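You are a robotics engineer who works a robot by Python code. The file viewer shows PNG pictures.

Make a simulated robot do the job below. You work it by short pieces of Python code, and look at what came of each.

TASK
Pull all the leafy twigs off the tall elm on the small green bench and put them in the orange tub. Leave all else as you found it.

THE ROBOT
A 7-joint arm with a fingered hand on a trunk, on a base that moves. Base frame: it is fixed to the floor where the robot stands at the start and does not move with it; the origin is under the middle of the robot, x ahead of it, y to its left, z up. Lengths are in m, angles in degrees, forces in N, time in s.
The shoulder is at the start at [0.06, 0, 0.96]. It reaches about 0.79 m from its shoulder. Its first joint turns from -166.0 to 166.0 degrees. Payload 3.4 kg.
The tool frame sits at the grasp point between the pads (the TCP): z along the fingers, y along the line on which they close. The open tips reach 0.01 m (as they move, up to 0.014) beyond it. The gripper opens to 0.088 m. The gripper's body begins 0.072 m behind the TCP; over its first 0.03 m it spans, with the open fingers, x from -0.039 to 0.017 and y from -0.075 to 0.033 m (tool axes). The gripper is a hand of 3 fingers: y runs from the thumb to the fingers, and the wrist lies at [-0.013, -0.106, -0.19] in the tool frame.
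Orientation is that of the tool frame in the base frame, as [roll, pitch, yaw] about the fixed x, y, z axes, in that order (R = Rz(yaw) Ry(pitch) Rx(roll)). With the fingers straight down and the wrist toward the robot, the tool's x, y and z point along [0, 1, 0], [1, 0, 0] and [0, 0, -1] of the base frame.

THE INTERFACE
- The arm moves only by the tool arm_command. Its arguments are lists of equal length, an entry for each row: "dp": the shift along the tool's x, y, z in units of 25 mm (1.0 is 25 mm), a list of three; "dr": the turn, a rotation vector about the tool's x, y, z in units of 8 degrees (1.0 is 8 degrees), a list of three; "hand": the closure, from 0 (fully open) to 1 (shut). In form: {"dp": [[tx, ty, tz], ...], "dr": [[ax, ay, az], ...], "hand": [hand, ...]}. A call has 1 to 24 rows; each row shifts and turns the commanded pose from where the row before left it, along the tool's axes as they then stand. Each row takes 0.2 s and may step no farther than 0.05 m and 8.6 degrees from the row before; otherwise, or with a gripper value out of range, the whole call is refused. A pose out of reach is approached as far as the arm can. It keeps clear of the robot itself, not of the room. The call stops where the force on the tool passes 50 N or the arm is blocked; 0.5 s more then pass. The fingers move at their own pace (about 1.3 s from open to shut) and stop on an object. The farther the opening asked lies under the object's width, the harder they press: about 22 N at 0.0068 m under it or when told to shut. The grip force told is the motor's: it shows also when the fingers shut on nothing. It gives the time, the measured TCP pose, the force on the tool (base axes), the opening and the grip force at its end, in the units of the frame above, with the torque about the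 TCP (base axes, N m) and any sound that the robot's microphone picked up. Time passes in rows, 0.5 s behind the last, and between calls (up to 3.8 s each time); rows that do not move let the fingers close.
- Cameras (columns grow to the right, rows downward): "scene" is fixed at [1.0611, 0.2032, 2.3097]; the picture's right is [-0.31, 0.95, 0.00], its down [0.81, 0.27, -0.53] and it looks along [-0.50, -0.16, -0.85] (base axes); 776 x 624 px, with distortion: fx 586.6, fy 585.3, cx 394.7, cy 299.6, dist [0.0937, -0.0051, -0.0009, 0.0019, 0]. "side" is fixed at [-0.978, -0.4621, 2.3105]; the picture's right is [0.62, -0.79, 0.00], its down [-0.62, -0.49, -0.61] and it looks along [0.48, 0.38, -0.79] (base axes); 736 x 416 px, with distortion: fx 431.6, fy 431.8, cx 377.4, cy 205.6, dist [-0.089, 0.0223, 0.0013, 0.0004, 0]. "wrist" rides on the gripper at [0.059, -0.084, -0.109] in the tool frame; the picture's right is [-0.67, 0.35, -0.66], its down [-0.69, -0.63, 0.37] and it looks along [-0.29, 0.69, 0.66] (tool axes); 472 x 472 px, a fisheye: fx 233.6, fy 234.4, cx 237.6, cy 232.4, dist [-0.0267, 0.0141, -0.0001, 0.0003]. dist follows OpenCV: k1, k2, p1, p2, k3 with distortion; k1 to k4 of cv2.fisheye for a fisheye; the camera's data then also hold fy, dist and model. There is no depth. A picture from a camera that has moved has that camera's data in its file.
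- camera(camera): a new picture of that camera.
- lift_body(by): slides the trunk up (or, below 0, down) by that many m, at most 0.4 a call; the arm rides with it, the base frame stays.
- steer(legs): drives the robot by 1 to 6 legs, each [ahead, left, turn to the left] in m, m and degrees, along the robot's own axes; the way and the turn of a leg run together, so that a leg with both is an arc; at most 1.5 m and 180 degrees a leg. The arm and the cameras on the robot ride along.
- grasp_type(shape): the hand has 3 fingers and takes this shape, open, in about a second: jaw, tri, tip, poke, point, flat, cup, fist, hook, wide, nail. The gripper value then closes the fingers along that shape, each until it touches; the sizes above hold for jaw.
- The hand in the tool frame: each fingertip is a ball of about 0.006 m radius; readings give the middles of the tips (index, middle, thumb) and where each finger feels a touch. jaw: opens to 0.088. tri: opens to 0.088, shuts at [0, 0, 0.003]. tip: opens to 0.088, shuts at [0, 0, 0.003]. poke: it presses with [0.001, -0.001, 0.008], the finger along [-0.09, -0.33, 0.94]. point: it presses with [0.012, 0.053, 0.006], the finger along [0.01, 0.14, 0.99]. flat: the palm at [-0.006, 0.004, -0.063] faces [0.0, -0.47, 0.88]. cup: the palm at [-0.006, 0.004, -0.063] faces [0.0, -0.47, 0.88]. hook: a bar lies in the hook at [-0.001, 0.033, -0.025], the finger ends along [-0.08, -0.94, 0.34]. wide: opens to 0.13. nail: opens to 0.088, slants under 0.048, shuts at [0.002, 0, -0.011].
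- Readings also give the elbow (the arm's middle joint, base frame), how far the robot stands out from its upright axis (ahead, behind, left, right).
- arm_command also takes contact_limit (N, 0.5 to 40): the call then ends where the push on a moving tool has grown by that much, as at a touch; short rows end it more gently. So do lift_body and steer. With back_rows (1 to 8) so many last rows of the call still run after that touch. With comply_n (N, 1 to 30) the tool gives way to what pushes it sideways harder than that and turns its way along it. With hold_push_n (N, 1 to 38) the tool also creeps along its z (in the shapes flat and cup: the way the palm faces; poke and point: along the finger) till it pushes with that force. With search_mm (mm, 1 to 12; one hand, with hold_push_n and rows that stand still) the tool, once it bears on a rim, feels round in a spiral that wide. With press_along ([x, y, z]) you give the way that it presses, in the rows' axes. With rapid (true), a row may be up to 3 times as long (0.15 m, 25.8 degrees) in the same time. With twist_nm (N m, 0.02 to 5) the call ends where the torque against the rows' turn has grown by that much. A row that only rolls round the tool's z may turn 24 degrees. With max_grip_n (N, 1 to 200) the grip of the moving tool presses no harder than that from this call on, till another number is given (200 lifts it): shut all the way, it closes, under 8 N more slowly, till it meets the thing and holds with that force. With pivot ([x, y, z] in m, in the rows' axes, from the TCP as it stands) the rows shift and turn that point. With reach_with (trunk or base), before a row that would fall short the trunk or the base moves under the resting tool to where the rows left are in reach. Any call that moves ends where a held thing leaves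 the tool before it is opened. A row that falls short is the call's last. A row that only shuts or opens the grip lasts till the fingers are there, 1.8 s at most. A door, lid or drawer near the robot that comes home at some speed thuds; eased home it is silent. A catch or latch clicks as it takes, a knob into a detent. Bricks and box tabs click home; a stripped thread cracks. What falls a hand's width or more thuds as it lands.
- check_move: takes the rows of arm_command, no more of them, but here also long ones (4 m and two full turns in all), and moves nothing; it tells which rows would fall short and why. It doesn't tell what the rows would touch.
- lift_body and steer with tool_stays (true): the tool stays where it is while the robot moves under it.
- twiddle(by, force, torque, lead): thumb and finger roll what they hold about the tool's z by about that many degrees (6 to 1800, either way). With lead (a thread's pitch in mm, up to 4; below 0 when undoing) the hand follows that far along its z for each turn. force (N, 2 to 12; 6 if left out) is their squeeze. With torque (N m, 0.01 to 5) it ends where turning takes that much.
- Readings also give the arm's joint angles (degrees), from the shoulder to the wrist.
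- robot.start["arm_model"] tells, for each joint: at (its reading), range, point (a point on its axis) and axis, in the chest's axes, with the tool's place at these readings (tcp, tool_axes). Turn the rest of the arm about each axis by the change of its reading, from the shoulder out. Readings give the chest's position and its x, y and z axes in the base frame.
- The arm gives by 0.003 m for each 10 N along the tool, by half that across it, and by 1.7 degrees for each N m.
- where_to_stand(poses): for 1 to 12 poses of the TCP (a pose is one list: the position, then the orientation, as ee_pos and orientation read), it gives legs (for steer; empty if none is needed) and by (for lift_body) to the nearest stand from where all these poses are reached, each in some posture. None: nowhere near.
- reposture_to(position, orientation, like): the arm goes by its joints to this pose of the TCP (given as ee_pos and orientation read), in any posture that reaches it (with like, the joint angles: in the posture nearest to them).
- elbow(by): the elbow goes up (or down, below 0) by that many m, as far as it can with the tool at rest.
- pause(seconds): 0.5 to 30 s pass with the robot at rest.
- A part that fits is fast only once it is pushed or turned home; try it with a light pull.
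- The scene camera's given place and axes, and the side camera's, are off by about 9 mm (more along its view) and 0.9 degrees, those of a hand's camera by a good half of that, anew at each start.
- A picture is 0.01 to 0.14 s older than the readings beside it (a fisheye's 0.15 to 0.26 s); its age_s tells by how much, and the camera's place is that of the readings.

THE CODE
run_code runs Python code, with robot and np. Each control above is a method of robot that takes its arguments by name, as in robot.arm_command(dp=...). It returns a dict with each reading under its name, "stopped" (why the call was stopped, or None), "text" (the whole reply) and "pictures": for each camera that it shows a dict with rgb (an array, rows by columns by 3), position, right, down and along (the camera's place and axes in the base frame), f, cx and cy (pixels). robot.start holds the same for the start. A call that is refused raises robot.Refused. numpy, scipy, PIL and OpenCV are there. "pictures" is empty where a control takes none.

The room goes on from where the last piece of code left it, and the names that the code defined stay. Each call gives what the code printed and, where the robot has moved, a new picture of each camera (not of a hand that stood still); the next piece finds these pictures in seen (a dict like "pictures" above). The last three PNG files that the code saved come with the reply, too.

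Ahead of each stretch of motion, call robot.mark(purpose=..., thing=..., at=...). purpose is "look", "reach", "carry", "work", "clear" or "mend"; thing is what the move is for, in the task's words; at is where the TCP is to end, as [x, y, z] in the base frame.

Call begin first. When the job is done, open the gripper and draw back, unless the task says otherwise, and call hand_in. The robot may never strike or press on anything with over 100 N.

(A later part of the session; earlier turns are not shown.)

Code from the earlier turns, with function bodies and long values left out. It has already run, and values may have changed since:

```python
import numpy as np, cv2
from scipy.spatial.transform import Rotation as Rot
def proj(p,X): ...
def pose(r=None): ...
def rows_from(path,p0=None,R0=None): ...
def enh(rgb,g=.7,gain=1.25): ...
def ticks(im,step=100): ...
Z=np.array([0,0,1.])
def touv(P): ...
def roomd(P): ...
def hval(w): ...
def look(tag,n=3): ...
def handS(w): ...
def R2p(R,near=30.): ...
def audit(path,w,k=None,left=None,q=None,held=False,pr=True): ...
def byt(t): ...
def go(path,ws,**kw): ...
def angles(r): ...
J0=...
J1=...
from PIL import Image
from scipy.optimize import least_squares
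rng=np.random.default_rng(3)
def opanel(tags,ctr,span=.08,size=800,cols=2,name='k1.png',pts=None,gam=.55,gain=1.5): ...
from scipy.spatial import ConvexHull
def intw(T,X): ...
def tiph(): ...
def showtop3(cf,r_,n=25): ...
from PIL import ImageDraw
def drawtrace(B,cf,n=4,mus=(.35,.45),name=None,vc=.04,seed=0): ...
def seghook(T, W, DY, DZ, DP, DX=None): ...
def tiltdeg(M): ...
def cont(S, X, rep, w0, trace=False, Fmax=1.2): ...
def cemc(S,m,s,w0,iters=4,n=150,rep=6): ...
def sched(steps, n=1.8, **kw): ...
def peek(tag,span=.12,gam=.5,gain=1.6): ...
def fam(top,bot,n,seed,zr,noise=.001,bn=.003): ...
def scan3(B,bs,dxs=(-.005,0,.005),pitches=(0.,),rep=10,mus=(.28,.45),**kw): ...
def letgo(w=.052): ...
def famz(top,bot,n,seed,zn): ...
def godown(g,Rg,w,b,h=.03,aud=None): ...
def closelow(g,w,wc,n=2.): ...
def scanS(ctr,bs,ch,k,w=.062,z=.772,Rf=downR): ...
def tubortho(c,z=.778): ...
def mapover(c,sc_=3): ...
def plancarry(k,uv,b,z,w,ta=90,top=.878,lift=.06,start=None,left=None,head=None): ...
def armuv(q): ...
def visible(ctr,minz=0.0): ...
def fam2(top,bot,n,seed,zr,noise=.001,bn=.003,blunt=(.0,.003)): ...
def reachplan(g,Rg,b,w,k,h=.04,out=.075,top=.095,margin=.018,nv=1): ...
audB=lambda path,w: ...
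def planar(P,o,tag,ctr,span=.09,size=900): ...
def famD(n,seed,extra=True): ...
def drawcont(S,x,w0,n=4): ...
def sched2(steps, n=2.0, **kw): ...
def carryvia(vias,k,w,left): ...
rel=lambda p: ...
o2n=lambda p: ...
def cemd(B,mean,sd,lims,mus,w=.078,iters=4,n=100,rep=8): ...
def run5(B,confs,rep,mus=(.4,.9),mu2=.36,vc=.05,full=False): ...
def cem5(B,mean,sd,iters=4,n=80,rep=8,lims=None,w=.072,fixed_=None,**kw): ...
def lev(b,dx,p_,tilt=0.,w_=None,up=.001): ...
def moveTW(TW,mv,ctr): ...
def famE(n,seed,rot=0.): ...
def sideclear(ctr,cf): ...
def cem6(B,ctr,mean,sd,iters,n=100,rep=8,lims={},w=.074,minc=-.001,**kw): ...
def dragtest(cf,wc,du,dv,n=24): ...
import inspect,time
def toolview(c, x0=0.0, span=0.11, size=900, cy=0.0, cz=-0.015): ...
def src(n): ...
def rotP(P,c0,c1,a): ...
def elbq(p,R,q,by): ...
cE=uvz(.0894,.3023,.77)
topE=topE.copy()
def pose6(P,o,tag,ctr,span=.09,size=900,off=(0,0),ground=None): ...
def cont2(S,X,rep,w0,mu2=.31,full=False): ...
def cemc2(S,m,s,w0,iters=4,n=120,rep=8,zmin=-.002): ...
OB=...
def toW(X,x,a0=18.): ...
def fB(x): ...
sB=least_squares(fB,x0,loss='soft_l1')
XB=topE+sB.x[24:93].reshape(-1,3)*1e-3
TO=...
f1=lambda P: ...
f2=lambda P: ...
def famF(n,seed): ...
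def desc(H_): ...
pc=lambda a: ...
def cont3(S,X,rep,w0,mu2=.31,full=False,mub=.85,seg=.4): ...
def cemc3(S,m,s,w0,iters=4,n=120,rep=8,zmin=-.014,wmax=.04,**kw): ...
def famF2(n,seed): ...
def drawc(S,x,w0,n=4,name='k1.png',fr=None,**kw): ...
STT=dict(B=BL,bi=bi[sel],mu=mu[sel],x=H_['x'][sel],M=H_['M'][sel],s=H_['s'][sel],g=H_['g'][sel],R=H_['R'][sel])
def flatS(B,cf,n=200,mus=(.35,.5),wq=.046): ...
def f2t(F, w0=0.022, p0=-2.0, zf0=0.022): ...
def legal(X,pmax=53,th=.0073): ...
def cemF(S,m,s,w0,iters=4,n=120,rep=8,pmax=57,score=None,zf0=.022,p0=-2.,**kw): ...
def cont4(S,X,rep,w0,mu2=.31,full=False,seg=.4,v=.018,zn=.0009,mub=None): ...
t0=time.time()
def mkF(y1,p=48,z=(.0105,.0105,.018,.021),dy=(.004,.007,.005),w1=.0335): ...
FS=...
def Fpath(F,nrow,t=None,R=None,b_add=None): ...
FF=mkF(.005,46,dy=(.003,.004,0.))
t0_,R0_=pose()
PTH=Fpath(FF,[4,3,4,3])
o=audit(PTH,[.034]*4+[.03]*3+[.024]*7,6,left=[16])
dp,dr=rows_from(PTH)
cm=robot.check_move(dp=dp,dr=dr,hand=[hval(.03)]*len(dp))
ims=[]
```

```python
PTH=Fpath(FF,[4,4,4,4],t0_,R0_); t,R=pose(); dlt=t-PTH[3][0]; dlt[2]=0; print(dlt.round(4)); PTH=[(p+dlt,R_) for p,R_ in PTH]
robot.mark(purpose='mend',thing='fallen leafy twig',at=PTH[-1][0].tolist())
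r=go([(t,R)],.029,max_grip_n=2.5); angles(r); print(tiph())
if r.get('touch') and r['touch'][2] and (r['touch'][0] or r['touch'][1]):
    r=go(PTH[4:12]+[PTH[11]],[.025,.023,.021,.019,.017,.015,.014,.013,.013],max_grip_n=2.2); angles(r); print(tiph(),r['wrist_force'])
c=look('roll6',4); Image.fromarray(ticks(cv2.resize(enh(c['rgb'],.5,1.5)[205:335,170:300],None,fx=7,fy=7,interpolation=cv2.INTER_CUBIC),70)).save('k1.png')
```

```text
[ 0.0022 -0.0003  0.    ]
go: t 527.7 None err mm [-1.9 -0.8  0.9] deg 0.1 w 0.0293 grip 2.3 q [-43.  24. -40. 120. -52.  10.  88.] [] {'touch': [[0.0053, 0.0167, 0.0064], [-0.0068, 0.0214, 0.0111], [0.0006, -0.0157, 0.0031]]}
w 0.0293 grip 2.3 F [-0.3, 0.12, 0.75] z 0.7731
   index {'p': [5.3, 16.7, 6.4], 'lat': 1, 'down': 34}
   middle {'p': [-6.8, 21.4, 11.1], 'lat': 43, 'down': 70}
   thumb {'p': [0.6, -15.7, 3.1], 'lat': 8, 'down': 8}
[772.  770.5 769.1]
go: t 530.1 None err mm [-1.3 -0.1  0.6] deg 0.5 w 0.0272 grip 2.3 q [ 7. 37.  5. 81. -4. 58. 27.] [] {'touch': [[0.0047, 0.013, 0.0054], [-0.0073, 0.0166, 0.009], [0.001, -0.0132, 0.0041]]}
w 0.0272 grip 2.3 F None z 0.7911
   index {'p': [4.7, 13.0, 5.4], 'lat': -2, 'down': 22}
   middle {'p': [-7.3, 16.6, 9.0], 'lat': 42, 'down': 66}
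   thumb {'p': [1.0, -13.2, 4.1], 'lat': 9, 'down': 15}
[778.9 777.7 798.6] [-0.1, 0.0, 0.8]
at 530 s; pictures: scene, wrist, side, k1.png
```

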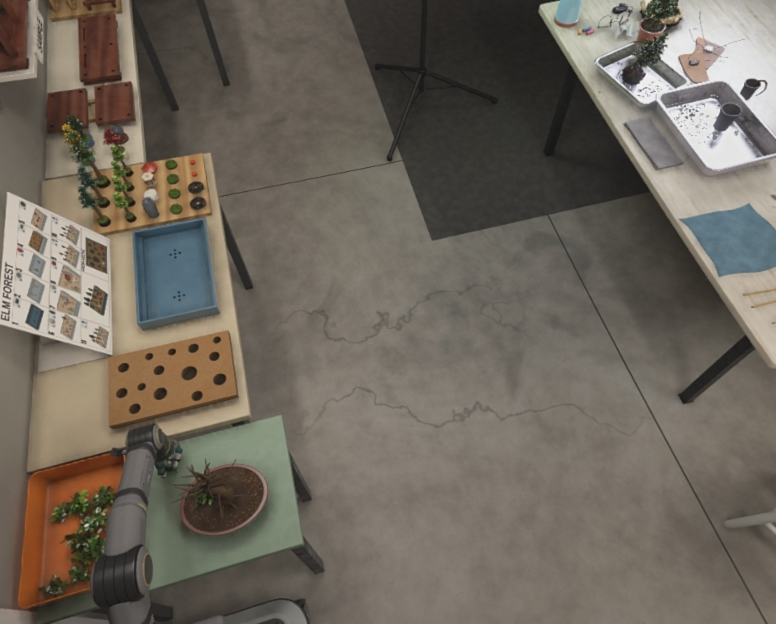

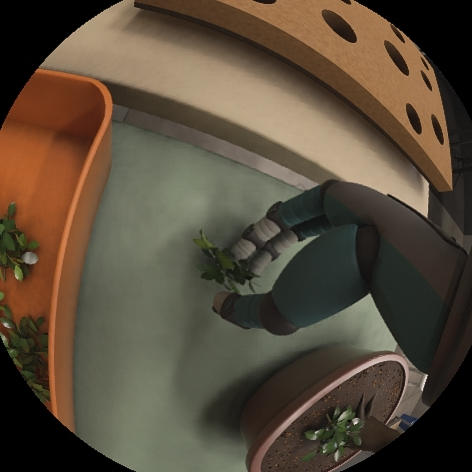

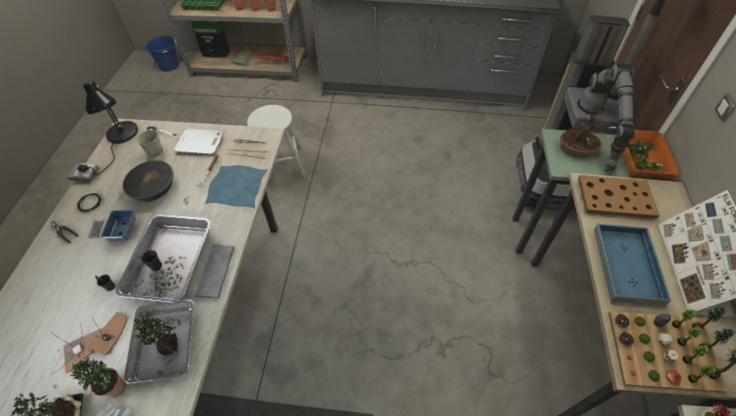

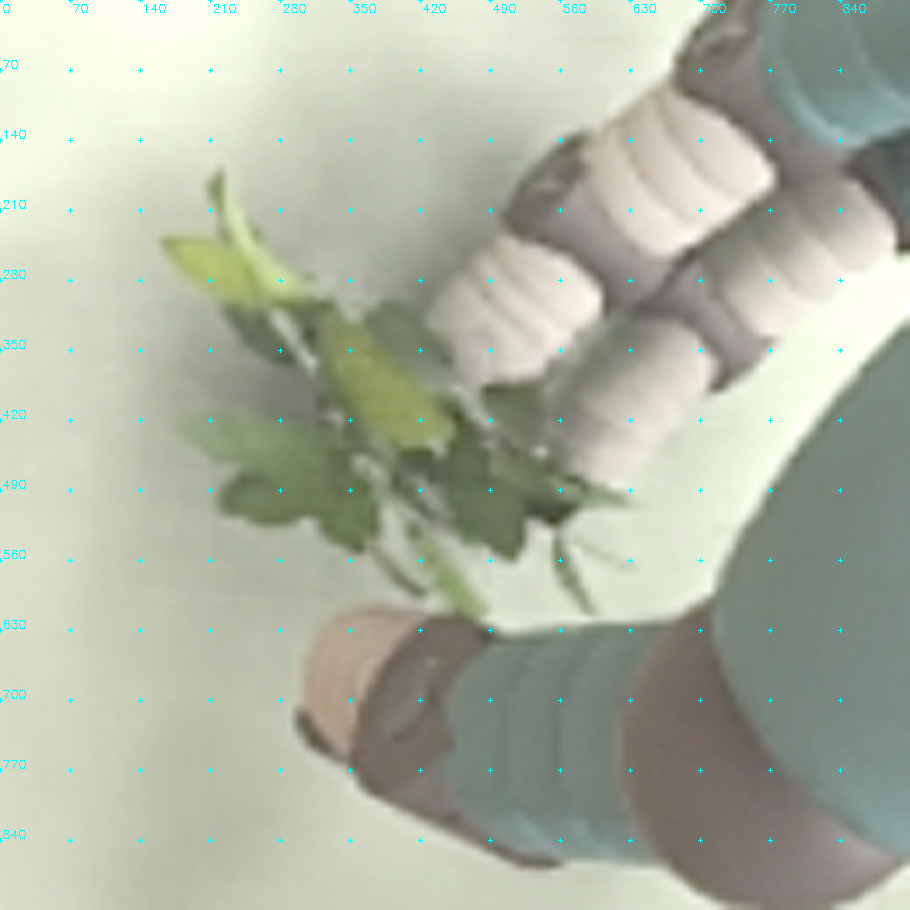

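```python
r=go(PTH[12:]+[PTH[-1]]*2,[.012]*6,max_grip_n=2.2); angles(r); print(tiph(),r['wrist_force'],r['fingertips'])
c=look('roll6b',4); Image.fromarray(ticks(cv2.resize(enh(c['rgb'],.5,1.5)[205:335,170:300],None,fx=7,fy=7,interpolation=cv2.INTER_CUBIC),70)).save('k1.png')
```

```text
go: t 531.6 None err mm [ 1.  -0.4 -0.6] deg 0.3 w 0.0252 grip 2.5 q [ 9. 46.  7. 66. -1. 74. 24.] [] {'touch': [[0.0049, 0.0128, 0.0047], [-0.0075, 0.0138, 0.0048], [0.0013, -0.0121, 0.0038]]}
w 0.0252 grip 2.5 F [0.04, -0.27, 0.26] z 0.7954
   index {'p': [4.9, 12.8, 4.7], 'lat': 1, 'down': 21}
   middle {'p': [-7.5, 13.8, 4.8], 'lat': 15, 'down': 19}
   thumb {'p': [1.3, -12.1, 3.8], 'lat': 23, 'down': 18}
[781.6 780.3 805.5] [0.0, 0.1, -0.1] [[0.0048, 0.0168, 0.0031], [-0.0087, 0.0182, 0.0032], [-0.0008, -0.0169, 0.0022]]
at 532 s; pictures: scene, wrist, side, k1.png
```

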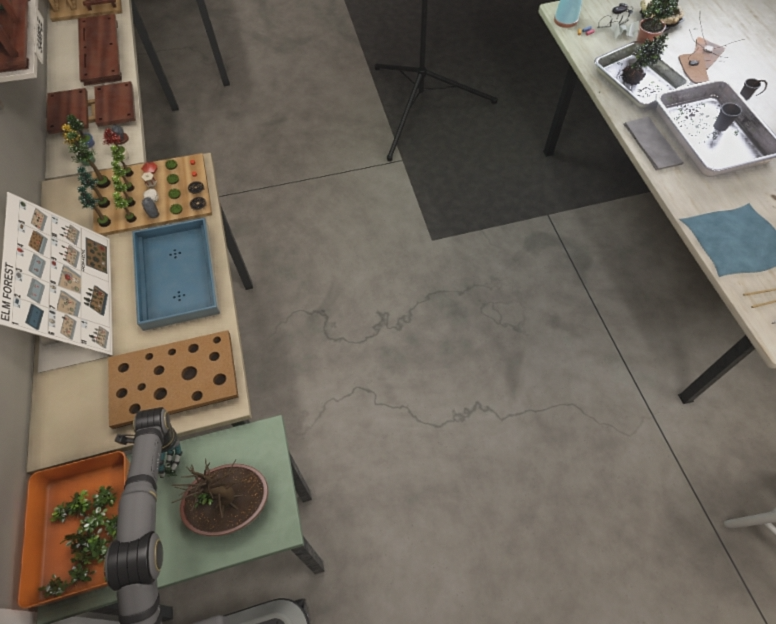

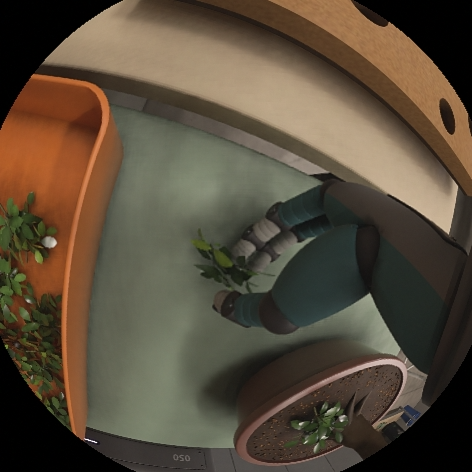

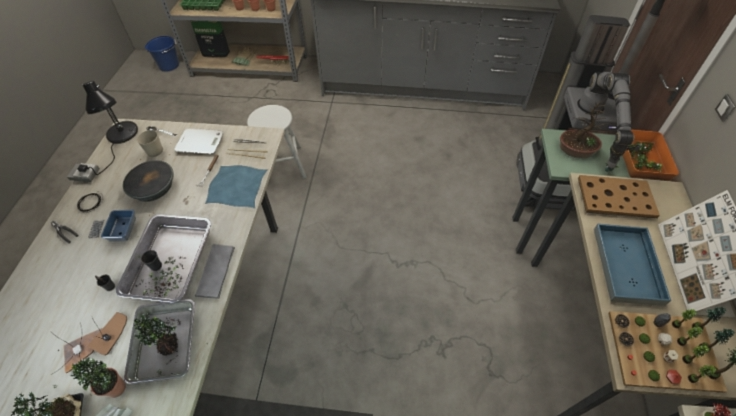

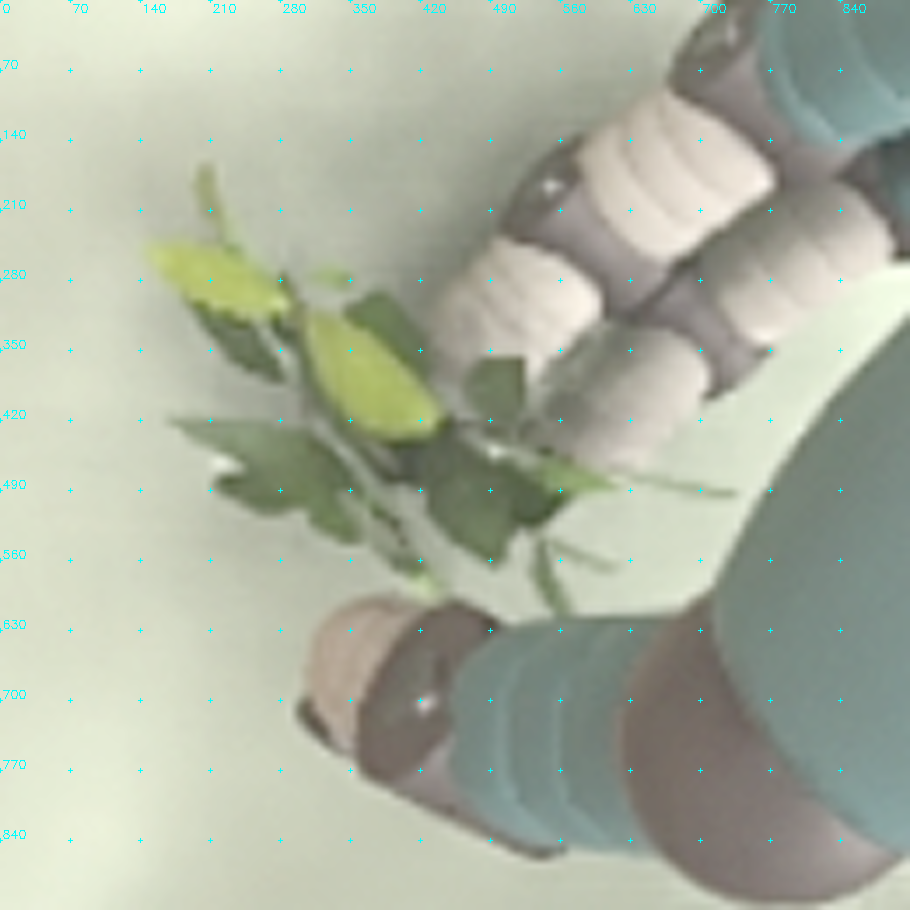

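```python
t0=time.time(); t,R=pose(); print(R2p(R,0),touv(t).round(4))
FA=np.array([.0355,.005,.0108,-2.5,-.001, .024,.005,.0112,-2.5,-.001, .019,.008,.0110,13,.001, .013,.009,.0185,34,.001, .012,.005,.0215,46,.001, .012,.005,.0215,46,.001])
def runto(S,X,n,w0,seg=.4,v=.018,zn=.0008):
    X=np.repeat(np.atleast_2d(X),n,0); K=X.shape[1]//5; j=rng.integers(0,len(S['bi']),n); z=np.zeros((n,1)); A=X.reshape(n,K,5).copy(); A[:,:,2]+=rng.normal(size=(n,1))*zn; A[:,:,4]+=rng.normal(size=(n,1))*.001
    T=np.arange(K+1)*seg; f=lambda i,a=0:np.c_[z+a,A[:,:,i]]; mu=rng.uniform(.36,.55,n)
    o=simulate4(S['B'],S['bi'][j],S['g'][j],S['R'][j],np.full(n,w0),mu,hook=seghook(T,f(0,w0),f(1),f(2),f(3),f(4)),tc=T[-1],tl=.001,v=v,init=(S['x'][j],S['M'][j],S['s'][j]),trace=True,mub=rng.uniform(.6,1.,(n,1)).astype(np.float32)); o['bi']=S['bi'][j]; o['mu']=mu; return o
H3=runto(STT,f2t(FA),1500,.022); dn,tl,wv=desc(H3); fa=(dn[:,0]+dn[:,2])/2
print('w',pc(wv*1e3),'thumb',pc(dn[:,4]),'fing',pc(fa),'tilt',pc(tl),'zmin',pc(H3['zmin']*1e3))
c3=((wv-.0228)/.0018)**2+((dn[:,4]-17)/6)**2+((fa-20)/5)**2+20*(H3['fn'][:,4]<.3); sel=np.argsort(c3)[:100]
print(pc(c3[sel]),'w',pc(wv[sel]*1e3),'thumb',pc(dn[sel,4]),'fing',pc(fa[sel]),'tilt',pc(tl[sel]),'zmin',pc(H3['zmin'][sel]*1e3),'mu',pc(H3['mu'][sel]*100),len(set(H3['bi'][sel])),time.time()-t0)
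ST2=dict(B=STT['B'],bi=H3['bi'][sel],mu=H3['mu'][sel],x=H3['x'][sel],M=H3['M'][sel],s=H3['s'][sel],g=H3['g'][sel],R=H3['R'][sel])
print('lift as is',cont4(ST2,[.012,0,0,0,0],100,.022),cont4(ST2,[.012,0,0,0,0],100,.022,mu2=.25))
drawc(ST2,[.03,0,0,0,0,.03,0,0,0,0],.022,fr=[0,2,4,6,8])
```

```text
[ 5.7549 -0.1982 -7.0544] [0.0792 0.3015 0.7954]
w [12.9 16.9 22.1] thumb [-18.2 -13.4  -3.3] fing [-21.3 -13.8  13.7] tilt [ 88.4 116.9 123.4] zmin [ 2.8 12.2 17.9]
[0.6 4.8 9.8] w [21.4 22.3 23.7] thumb [ 0.2  5.8 18.4] fing [12.8 16.4 19.4] tilt [80.4 85.6 90.2] zmin [1.7 3.4 4.3] mu [38.2 47.1 53.6] 18 36.839613914489746
lift as is [0.649] [0.482]
at 532 s; pictures: k1.png
```

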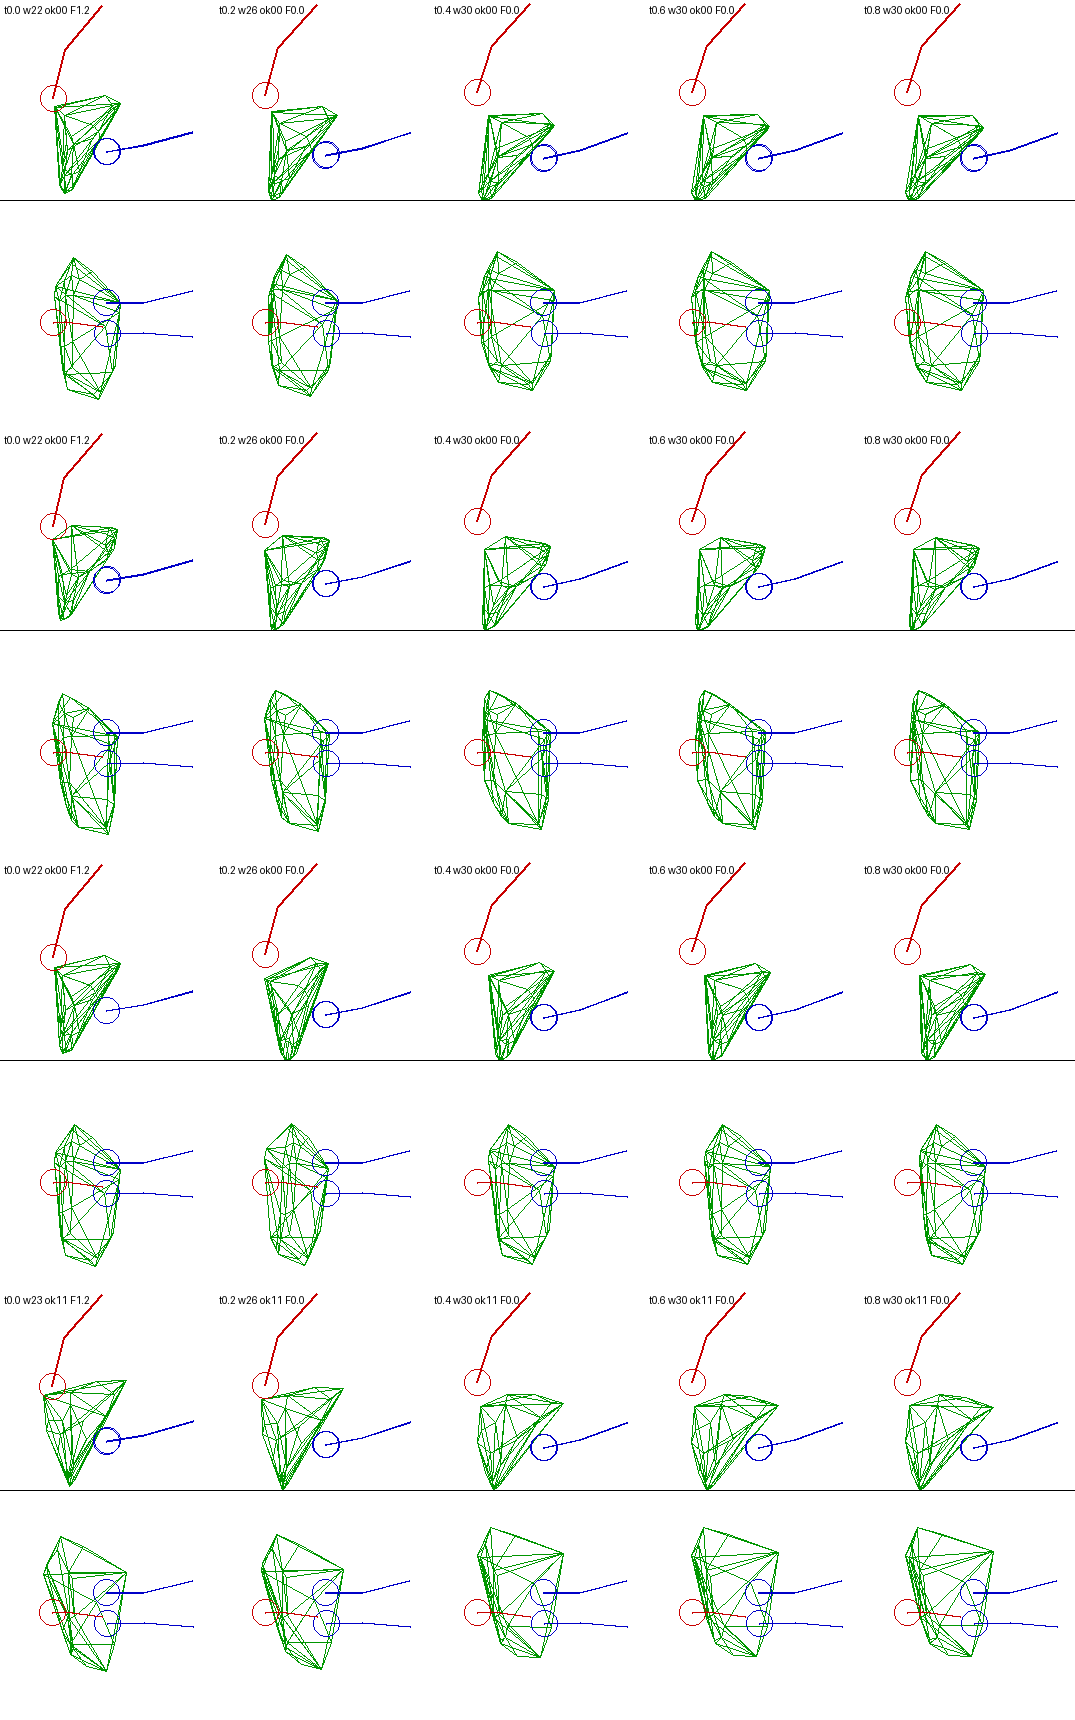

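```python
t0=time.time(); s2=np.argsort(c3+((dn[:,4]-18)/7)**2)[:50]; print(pc(dn[s2,4]),pc(fa[s2]),len(set(H3['bi'][s2])))
ST2=dict(B=STT['B'],bi=H3['bi'][s2],mu=H3['mu'][s2],x=H3['x'][s2],M=H3['M'][s2],s=H3['s'][s2],g=H3['g'][s2],R=H3['R'][s2])
def cemT(S,m,s,w0,lo,hi,iters=4,n=120,rep=8,**kw):
    m=np.array(m,float); s=np.array(s,float); K=len(m)//5; U=np.array([1e3,1e3,1e3,1,1e3]*K)
    for it in range(iters):
        X=np.clip(m+rng.normal(size=(n,5*K))*s,lo*K,hi*K); y=cont4(S,X,rep,w0,**kw); el=np.argsort(-y-rng.random(n)*1e-3)[:n//6]; m=X[el].mean(0); s=.4*s+.6*X[el].std(0); print(it,'mean %.2f elite %.2f'%(y.mean(),y[el].mean()),(m*U).round(1).reshape(-1,5).tolist())
    return m,s
mR,sR=cemT(ST2,[.028,0,-.002,-8,0, .027,0,-.004,-18,0, .012,0,-.004,-18,0],[.004,.003,.003,6,.002, .004,.004,.004,8,.002, .004,.004,.004,8,.002],.022,[.005,-.02,-.012,-40,-.01],[.04,.008,.015,3,.01],7,n=110,rep=10,mu2=.24)
print(sR.round(4),cont4(ST2,mR,150,.022,mu2=.24),cont4(ST2,mR,150,.022,mu2=.31,seg=.8,v=.008),time.time()-t0); drawc(ST2,mR,.022,fr=[0,2,4,6,8,10,12,16])
```

```text
[ 5.8 12.3 21. ] [14.5 17.9 19.7] 12
0 mean 0.37 elite 0.69 [[30.4, 0.9, -0.8, -6.6, -0.6], [28.1, 0.4, -4.1, -20.0, 0.6], [11.8, 0.4, -2.5, -20.0, -0.8]]
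1 mean 0.48 elite 0.77 [[31.2, 1.0, -0.4, -7.3, -0.2], [29.9, 1.4, -3.6, -21.4, 0.8], [11.4, 1.5, -1.6, -18.9, -1.4]]
2 mean 0.55 elite 0.81 [[32.1, 1.7, -0.8, -6.2, 0.1], [29.1, 2.5, -3.7, -21.8, 1.7], [11.0, 1.2, -2.2, -17.8, -1.6]]
3 mean 0.58 elite 0.83 [[31.6, 2.1, -1.8, -6.5, -0.4], [29.7, 3.5, -3.1, -21.4, 1.6], [10.5, 1.0, -2.4, -19.0, -1.3]]
4 mean 0.57 elite 0.83 [[32.3, 2.2, -1.8, -4.9, -0.9], [29.0, 3.5, -3.2, -21.1, 2.1], [10.7, 0.9, -2.5, -18.8, -0.4]]
5 mean 0.66 elite 0.84 [[31.7, 2.3, -1.5, -4.1, -0.9], [29.1, 2.5, -3.9, -20.5, 1.6], [10.7, 1.5, -2.0, -19.6, 0.1]]
6 mean 0.65 elite 0.84 [[32.2, 2.1, -1.9, -2.9, -1.0], [29.5, 1.8, -3.9, -21.4, 1.8], [11.7, 2.2, -2.4, -19.9, 0.4]]
[0.0022 0.002  0.0026 4.5189 0.0013 0.0024 0.0023 0.0014 2.7325 0.0011 0.0034 0.0025 0.0015 3.7048 0.0018] [0.7833] [0.92] 154.59445238113403
at 532 s; pictures: k1.png
```

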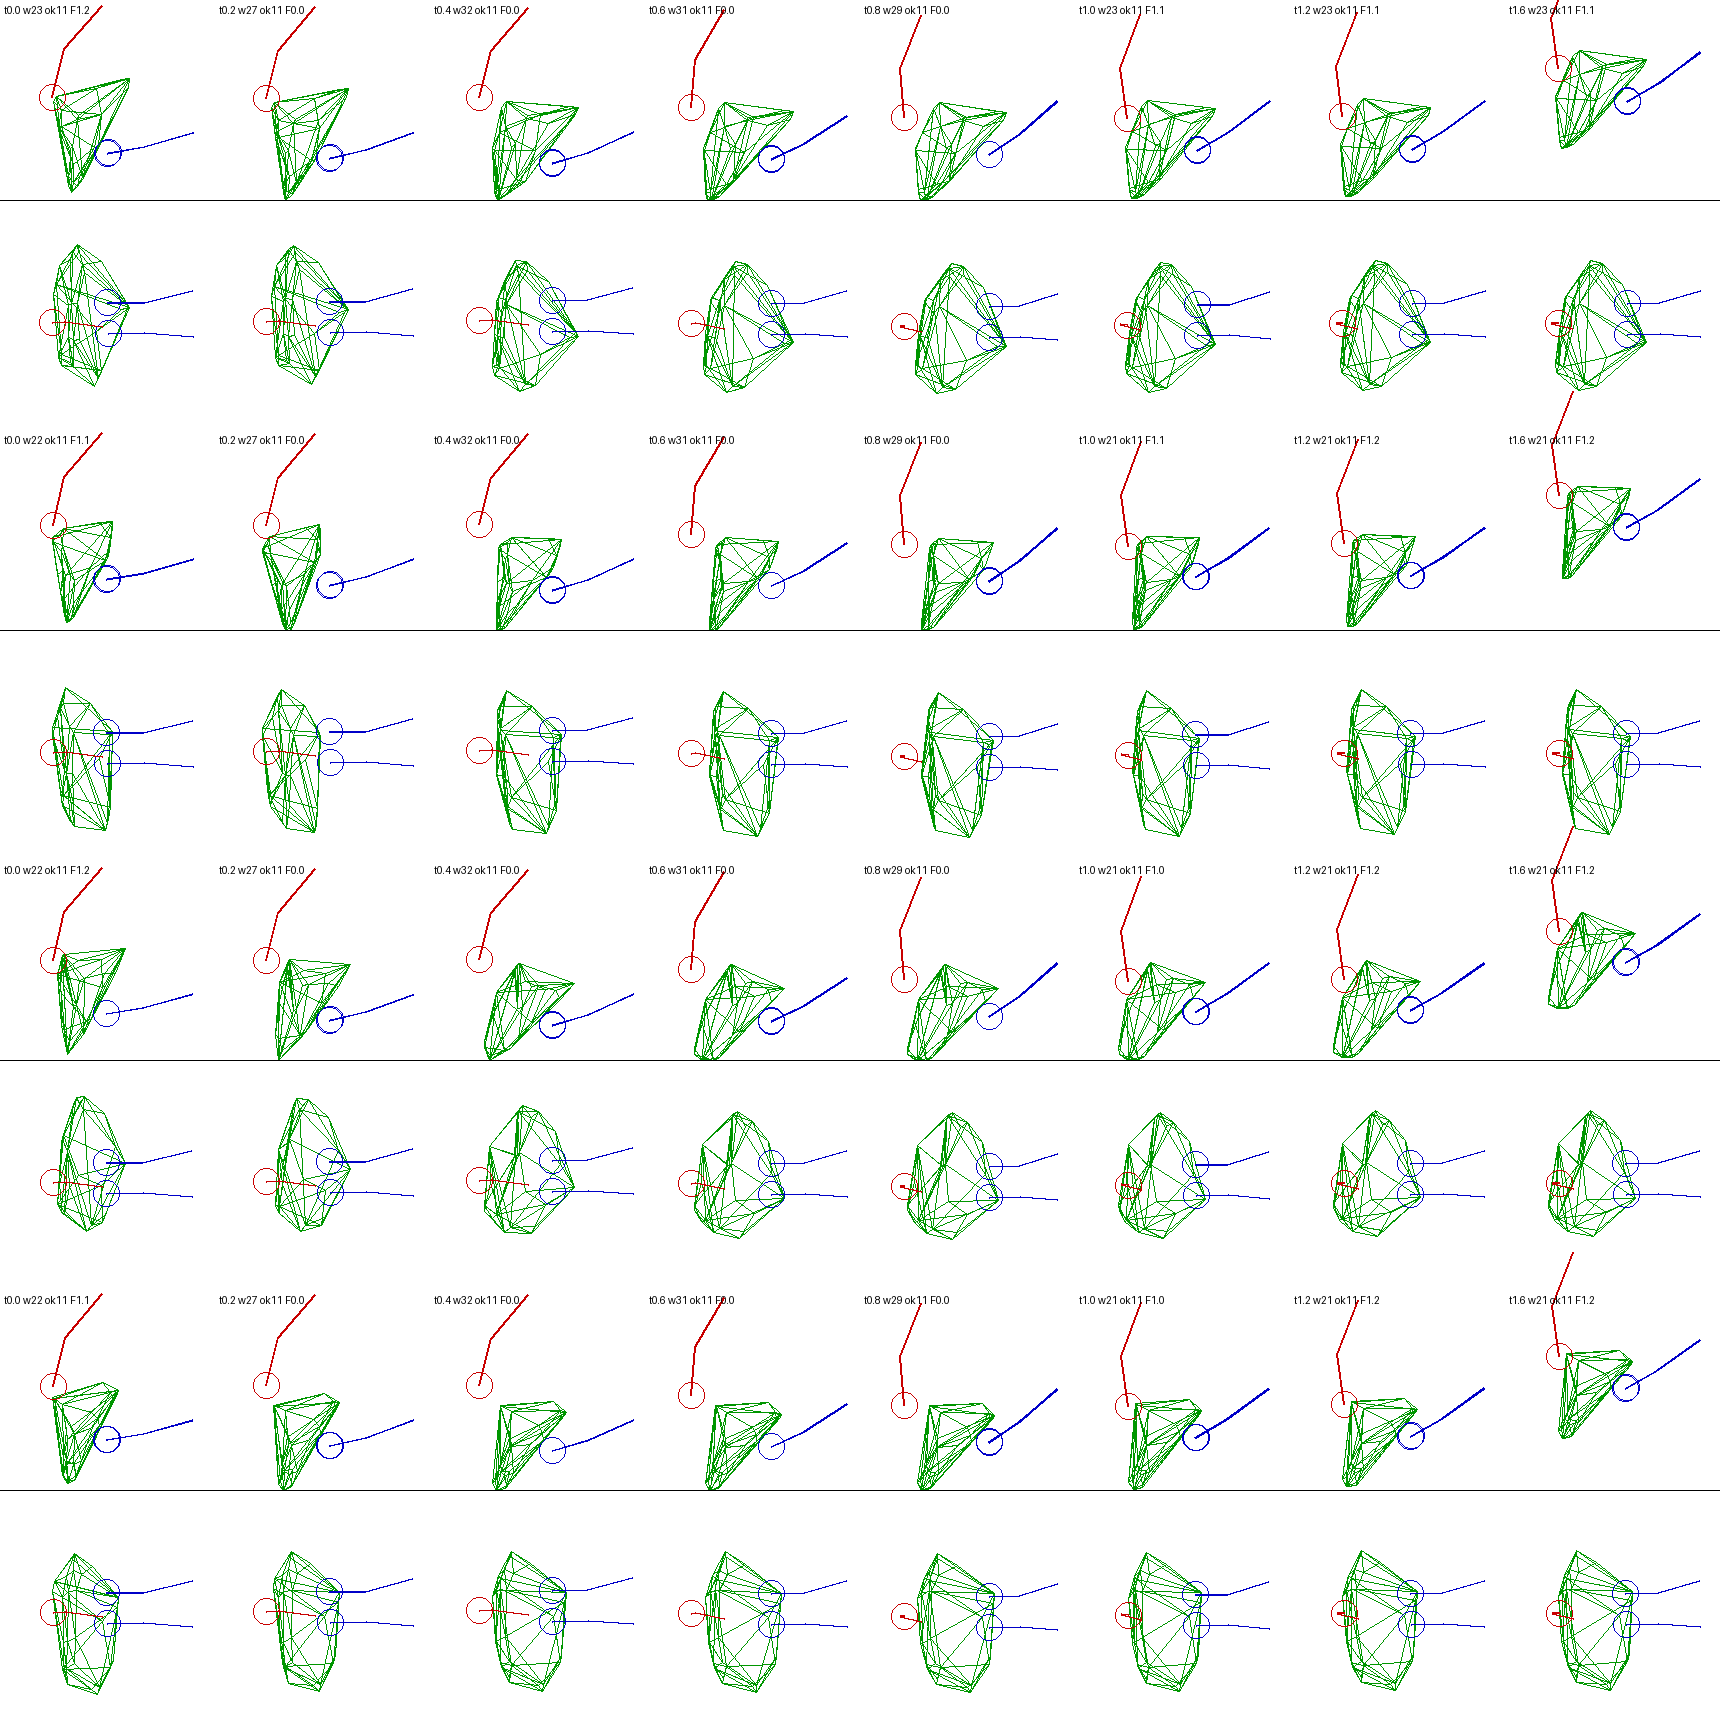

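```python
tA,RA=pose(); yA=RA[:,1].copy(); yA[2]=0; yA/=np.linalg.norm(yA); xA=np.cross(yA,-Z)
PA=lambda dy,dz,p,dx=0.:(tA+yA*dy+Z*dz+xA*dx,RA@Rot.from_euler('x',p,degrees=True).as_matrix())
pth=[PA(.0005,-.001,0),PA(.0015,-.002,-1),PA(.002,-.002,-4),PA(.002,-.0025,-9),PA(.002,-.003,-14),PA(.002,-.0035,-18),PA(.002,-.0035,-20.5),PA(.002,-.0035,-20.5)]
o=audit(pth,.03,6,left=[16])
robot.mark(purpose='mend',thing='fallen leafy twig',at=pth[-1][0].tolist())
r=go(pth,[.0265,.030]+[.030]*6,max_grip_n=2.2); angles(r); print(tiph(),r['fingertips'])
c=look('lean6',4); Image.fromarray(ticks(cv2.resize(enh(c['rgb'],.5,1.5)[205:335,170:300],None,fx=7,fy=7,interpolation=cv2.INTER_CUBIC),70)).save('k1.png')
```

```text
rows 8 clear wood/leaf/room [0.029 0.1   0.009] at [0 6 1] ikerr 0.0001 jump 7 margin 40 [ 3. 30.  3. 91. -9. 47. 32.]
go: t 533.7 None err mm [0.8 0.7 0.9] deg 0.4 w 0.0308 grip 0.1 q [ 4. 30.  3. 91. -9. 47. 31.] [] {'touch': [None, None, [0.0004, -0.0184, 0.0039]]}
w 0.0308 grip 0.1 F None z 0.7928
   index None
   middle None
   thumb {'p': [0.4, -18.4, 3.9], 'lat': 8, 'down': 23}
[783.  781.5 799.7] [[0.0058, 0.0187, 0.0027], [-0.0093, 0.0199, 0.0035], [-0.0002, -0.0224, 0.0022]]
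at 534 s; pictures: scene, wrist, side, k1.png
```

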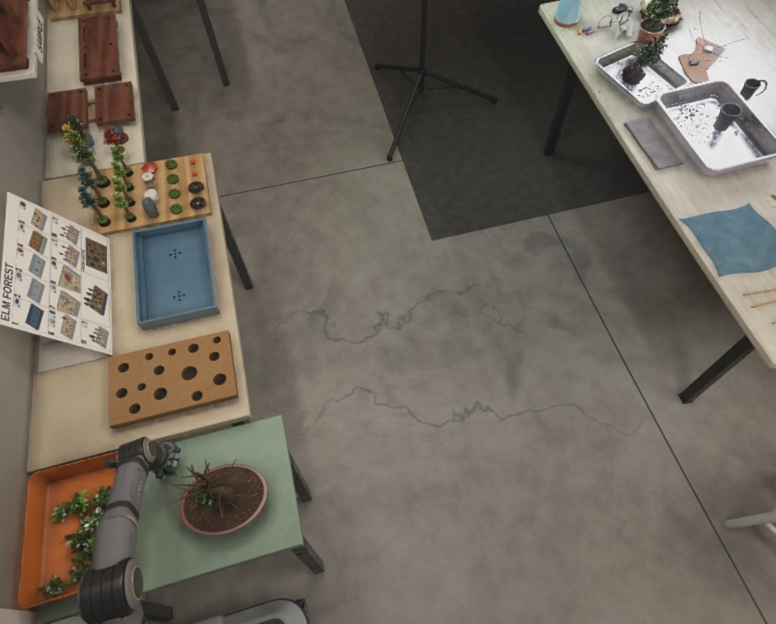

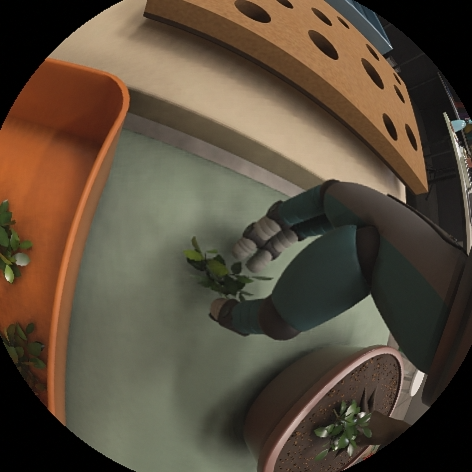

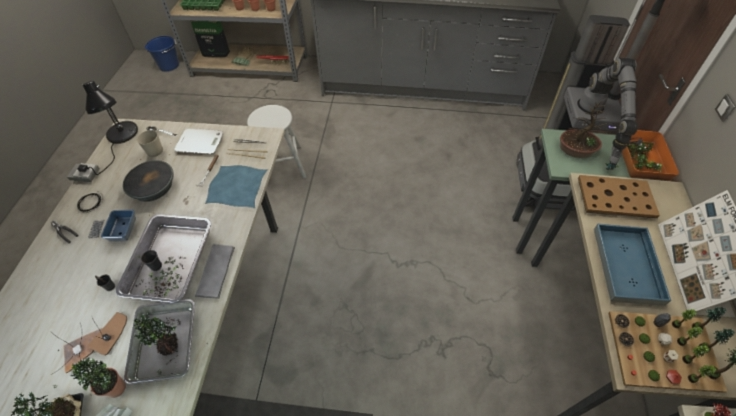

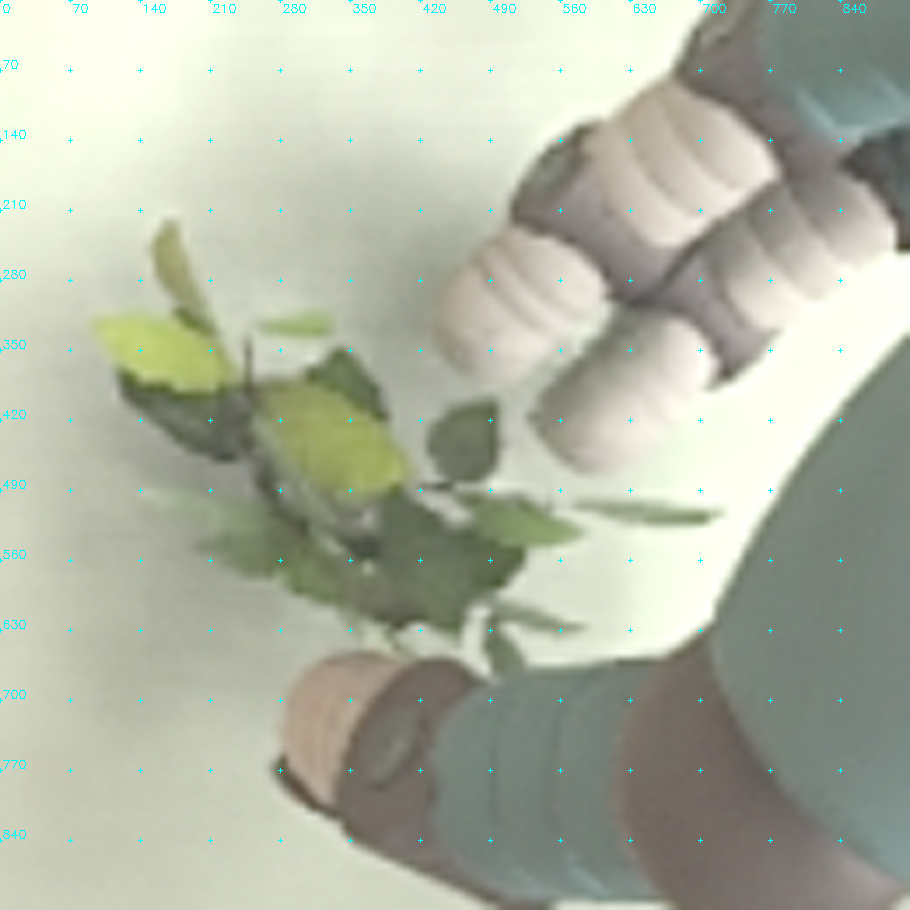

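```python
OB2={k:(v[0],8,v[1]) for k,v in OB.items()}
OB2['flat6b']=((180,215),8,{9:(335,218),13:(193,142),8:(147,183),7:(255,178),17:(122,408),18:(152,512),11:(352,622),10:(342,332),3:(495,620),12:(735,642),15:(632,645),20:(425,690)})
OB2['roll6']=((170,205),7,{13:(220,172),8:(163,243),17:(172,422),18:(220,500),15:(597,615),14:(635,572)})
OB2['roll6b']=((170,205),7,{13:(207,163),8:(145,248),17:(168,418),18:(212,487),12:(737,495),15:(568,620),14:(618,572),10:(350,278)})
OB2['lean6']=((170,205),7,{13:(172,220),8:(92,322),17:(158,495),18:(193,548),12:(724,515),15:(520,680),14:(585,630),10:(333,322)})
VS=list(OB2); nv=len(VS); NP=len(topE)*3
def fB(x):
    X=XB+x[6*nv:6*nv+NP].reshape(-1,3)*1e-3; r=[x[6*nv:6*nv+NP]/2.,x[-2:]/1.5,x[:2]/2.]
    for j,v in enumerate(VS):
        W_=toW(X,x[6*j:6*j+6]); (x0,y0),sc,ob=OB2[v]; uv=(proj(byt(v),W_[list(ob)])+x[-2:]-[x0,y0]+.5)*sc-.5; r.append(((uv-np.array(list(ob.values())))/9).ravel()); r.append([(W_[:,2].min()-.7615)/(.003 if v=='roll6b' else .0012)])
    return np.concatenate(r)
x0=np.zeros(6*nv+NP+2); x0[:24]=sB.x[:24]; x0[24:30]=sB.x[6:12]; x0[30:36]=[10,-50,5,-8,4,17]; x0[36:42]=[10,-70,5,-12,4,24]; x0[42:48]=[10,-60,5,-8,4,21]
sC=least_squares(fB,x0,loss='soft_l1'); XC=XB+sC.x[6*nv:6*nv+NP].reshape(-1,3)*1e-3; print(sC.cost,sC.x[-2:].round(1)); print(((XC-XB)*1000).round(1).tolist())
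TO.update({'roll6':([[4.7,13,5.4],[-7.3,16.6,9],[1,-13.2,4.1]],[[4.9,17.5,3.5],[-9.5,19.3,3.2],[.2,-18.3,2.7]]),'roll6b':([[4.9,12.8,4.7],[-7.5,13.8,4.8],[1.3,-12.1,3.8]],[[4.8,16.8,3.1],[-8.7,18.2,3.2],[-.8,-16.9,2.2]]),'lean6':([[5.8,18.7,2.7],[-9.3,19.9,3.5],[.4,-18.4,3.9]],[[5.8,18.7,2.7],[-9.3,19.9,3.5],[-.2,-22.4,2.2]])})
im=Image.new('RGB',(2000,1300),'white'); d=ImageDraw.Draw(im); Hh=ConvexHull(XC)
for j,v in enumerate(VS):
    if v not in TO: continue
    k=list(TO).index(v); t,R=byt(v)['tool']; x=sC.x[6*j:6*j+6]; W_=toW(XC,x); print(v,x.round(1),'low',np.argsort(W_[:,2])[:3],((np.sort(W_[:,2])[:3]-.761)*1000).round(1))
    o_=np.array([k%3*660+330,k//3*650+600]); f=lambda P:np.c_[(P-tA)@yA*9000,-(P[:,2]-.761)*9000]+o_; p=f(W_)
    for tr in Hh.simplices: d.polygon([tuple(p[a]) for a in tr],outline=(0,150,0))
    for i,q in enumerate(p): d.text(tuple(q+3),str(i),fill=0)
    T_,C_=[(np.array(a)*1e-3)@R.T+t for a in TO[v]]; d.line([tuple(o_-[320,0]),tuple(o_+[320,0])],fill=0); d.text(tuple(o_+[0,10]),v,fill=0)
    for a,b,col in zip(f(T_),f(C_),('blue','cyan','red')): d.ellipse([b[0]-54,b[1]-54,b[0]+54,b[1]+54],outline=col); d.line([tuple(a),tuple(b)],fill=col,width=3)
im.save('k1.png')
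```

```text
25.549888590942842 [-1.1  0. ]
[[0.0, 0.0, 0.0], [0.3, 1.1, 0.6], [0.4, 0.4, -0.1], [-0.6, -1.0, -0.6], [0.0, 0.0, 0.0], [0.0, 0.0, 0.0], [0.0, 0.0, 0.0], [0.2, -0.2, 0.1], [-0.4, -0.5, -0.4], [0.5, 0.1, -0.0], [0.1, 0.0, 0.3], [-0.2, -0.2, -0.2], [0.8, 0.3, 0.3], [0.3, -0.0, 0.3], [0.2, -0.8, -1.3], [-0.2, 0.5, -0.8], [0.0, 0.0, 0.0], [0.3, -0.0, 0.1], [0.4, 0.4, 0.3], [0.0, -0.0, 0.0], [-1.2, 0.9, 0.3], [0.0, 0.0, 0.1], [0.0, 0.0, 0.0]]
low6k [ 9.9 -5.2  8.7  0.5  3.6  1.6] low [21 20  9] [0.5 0.5 0.6]
up6k [12.  -7.1  9.  -2.   4.5  2.5] low [ 2 21  9] [0.4 0.5 0.8]
up6m [ 14.6 -17.4   5.8  -4.1   4.4   6.1] low [9 2 1] [-0.1 -0.1  0.5]
roll6 [ 13.6 -52.1   5.1  -7.5   7.2  20.4] low [1 9 2] [0.  0.1 5.7]
roll6b [ 13.7 -70.7   5.9  -0.9   8.2  25.7] low [1 9 2] [-0.3  0.6  7.8]
lean6 [ 13.1 -60.8   3.5   2.4   8.4  23.9] low [1 9 2] [0.6 1.2 7.4]
at 534 s; pictures: k1.png
```

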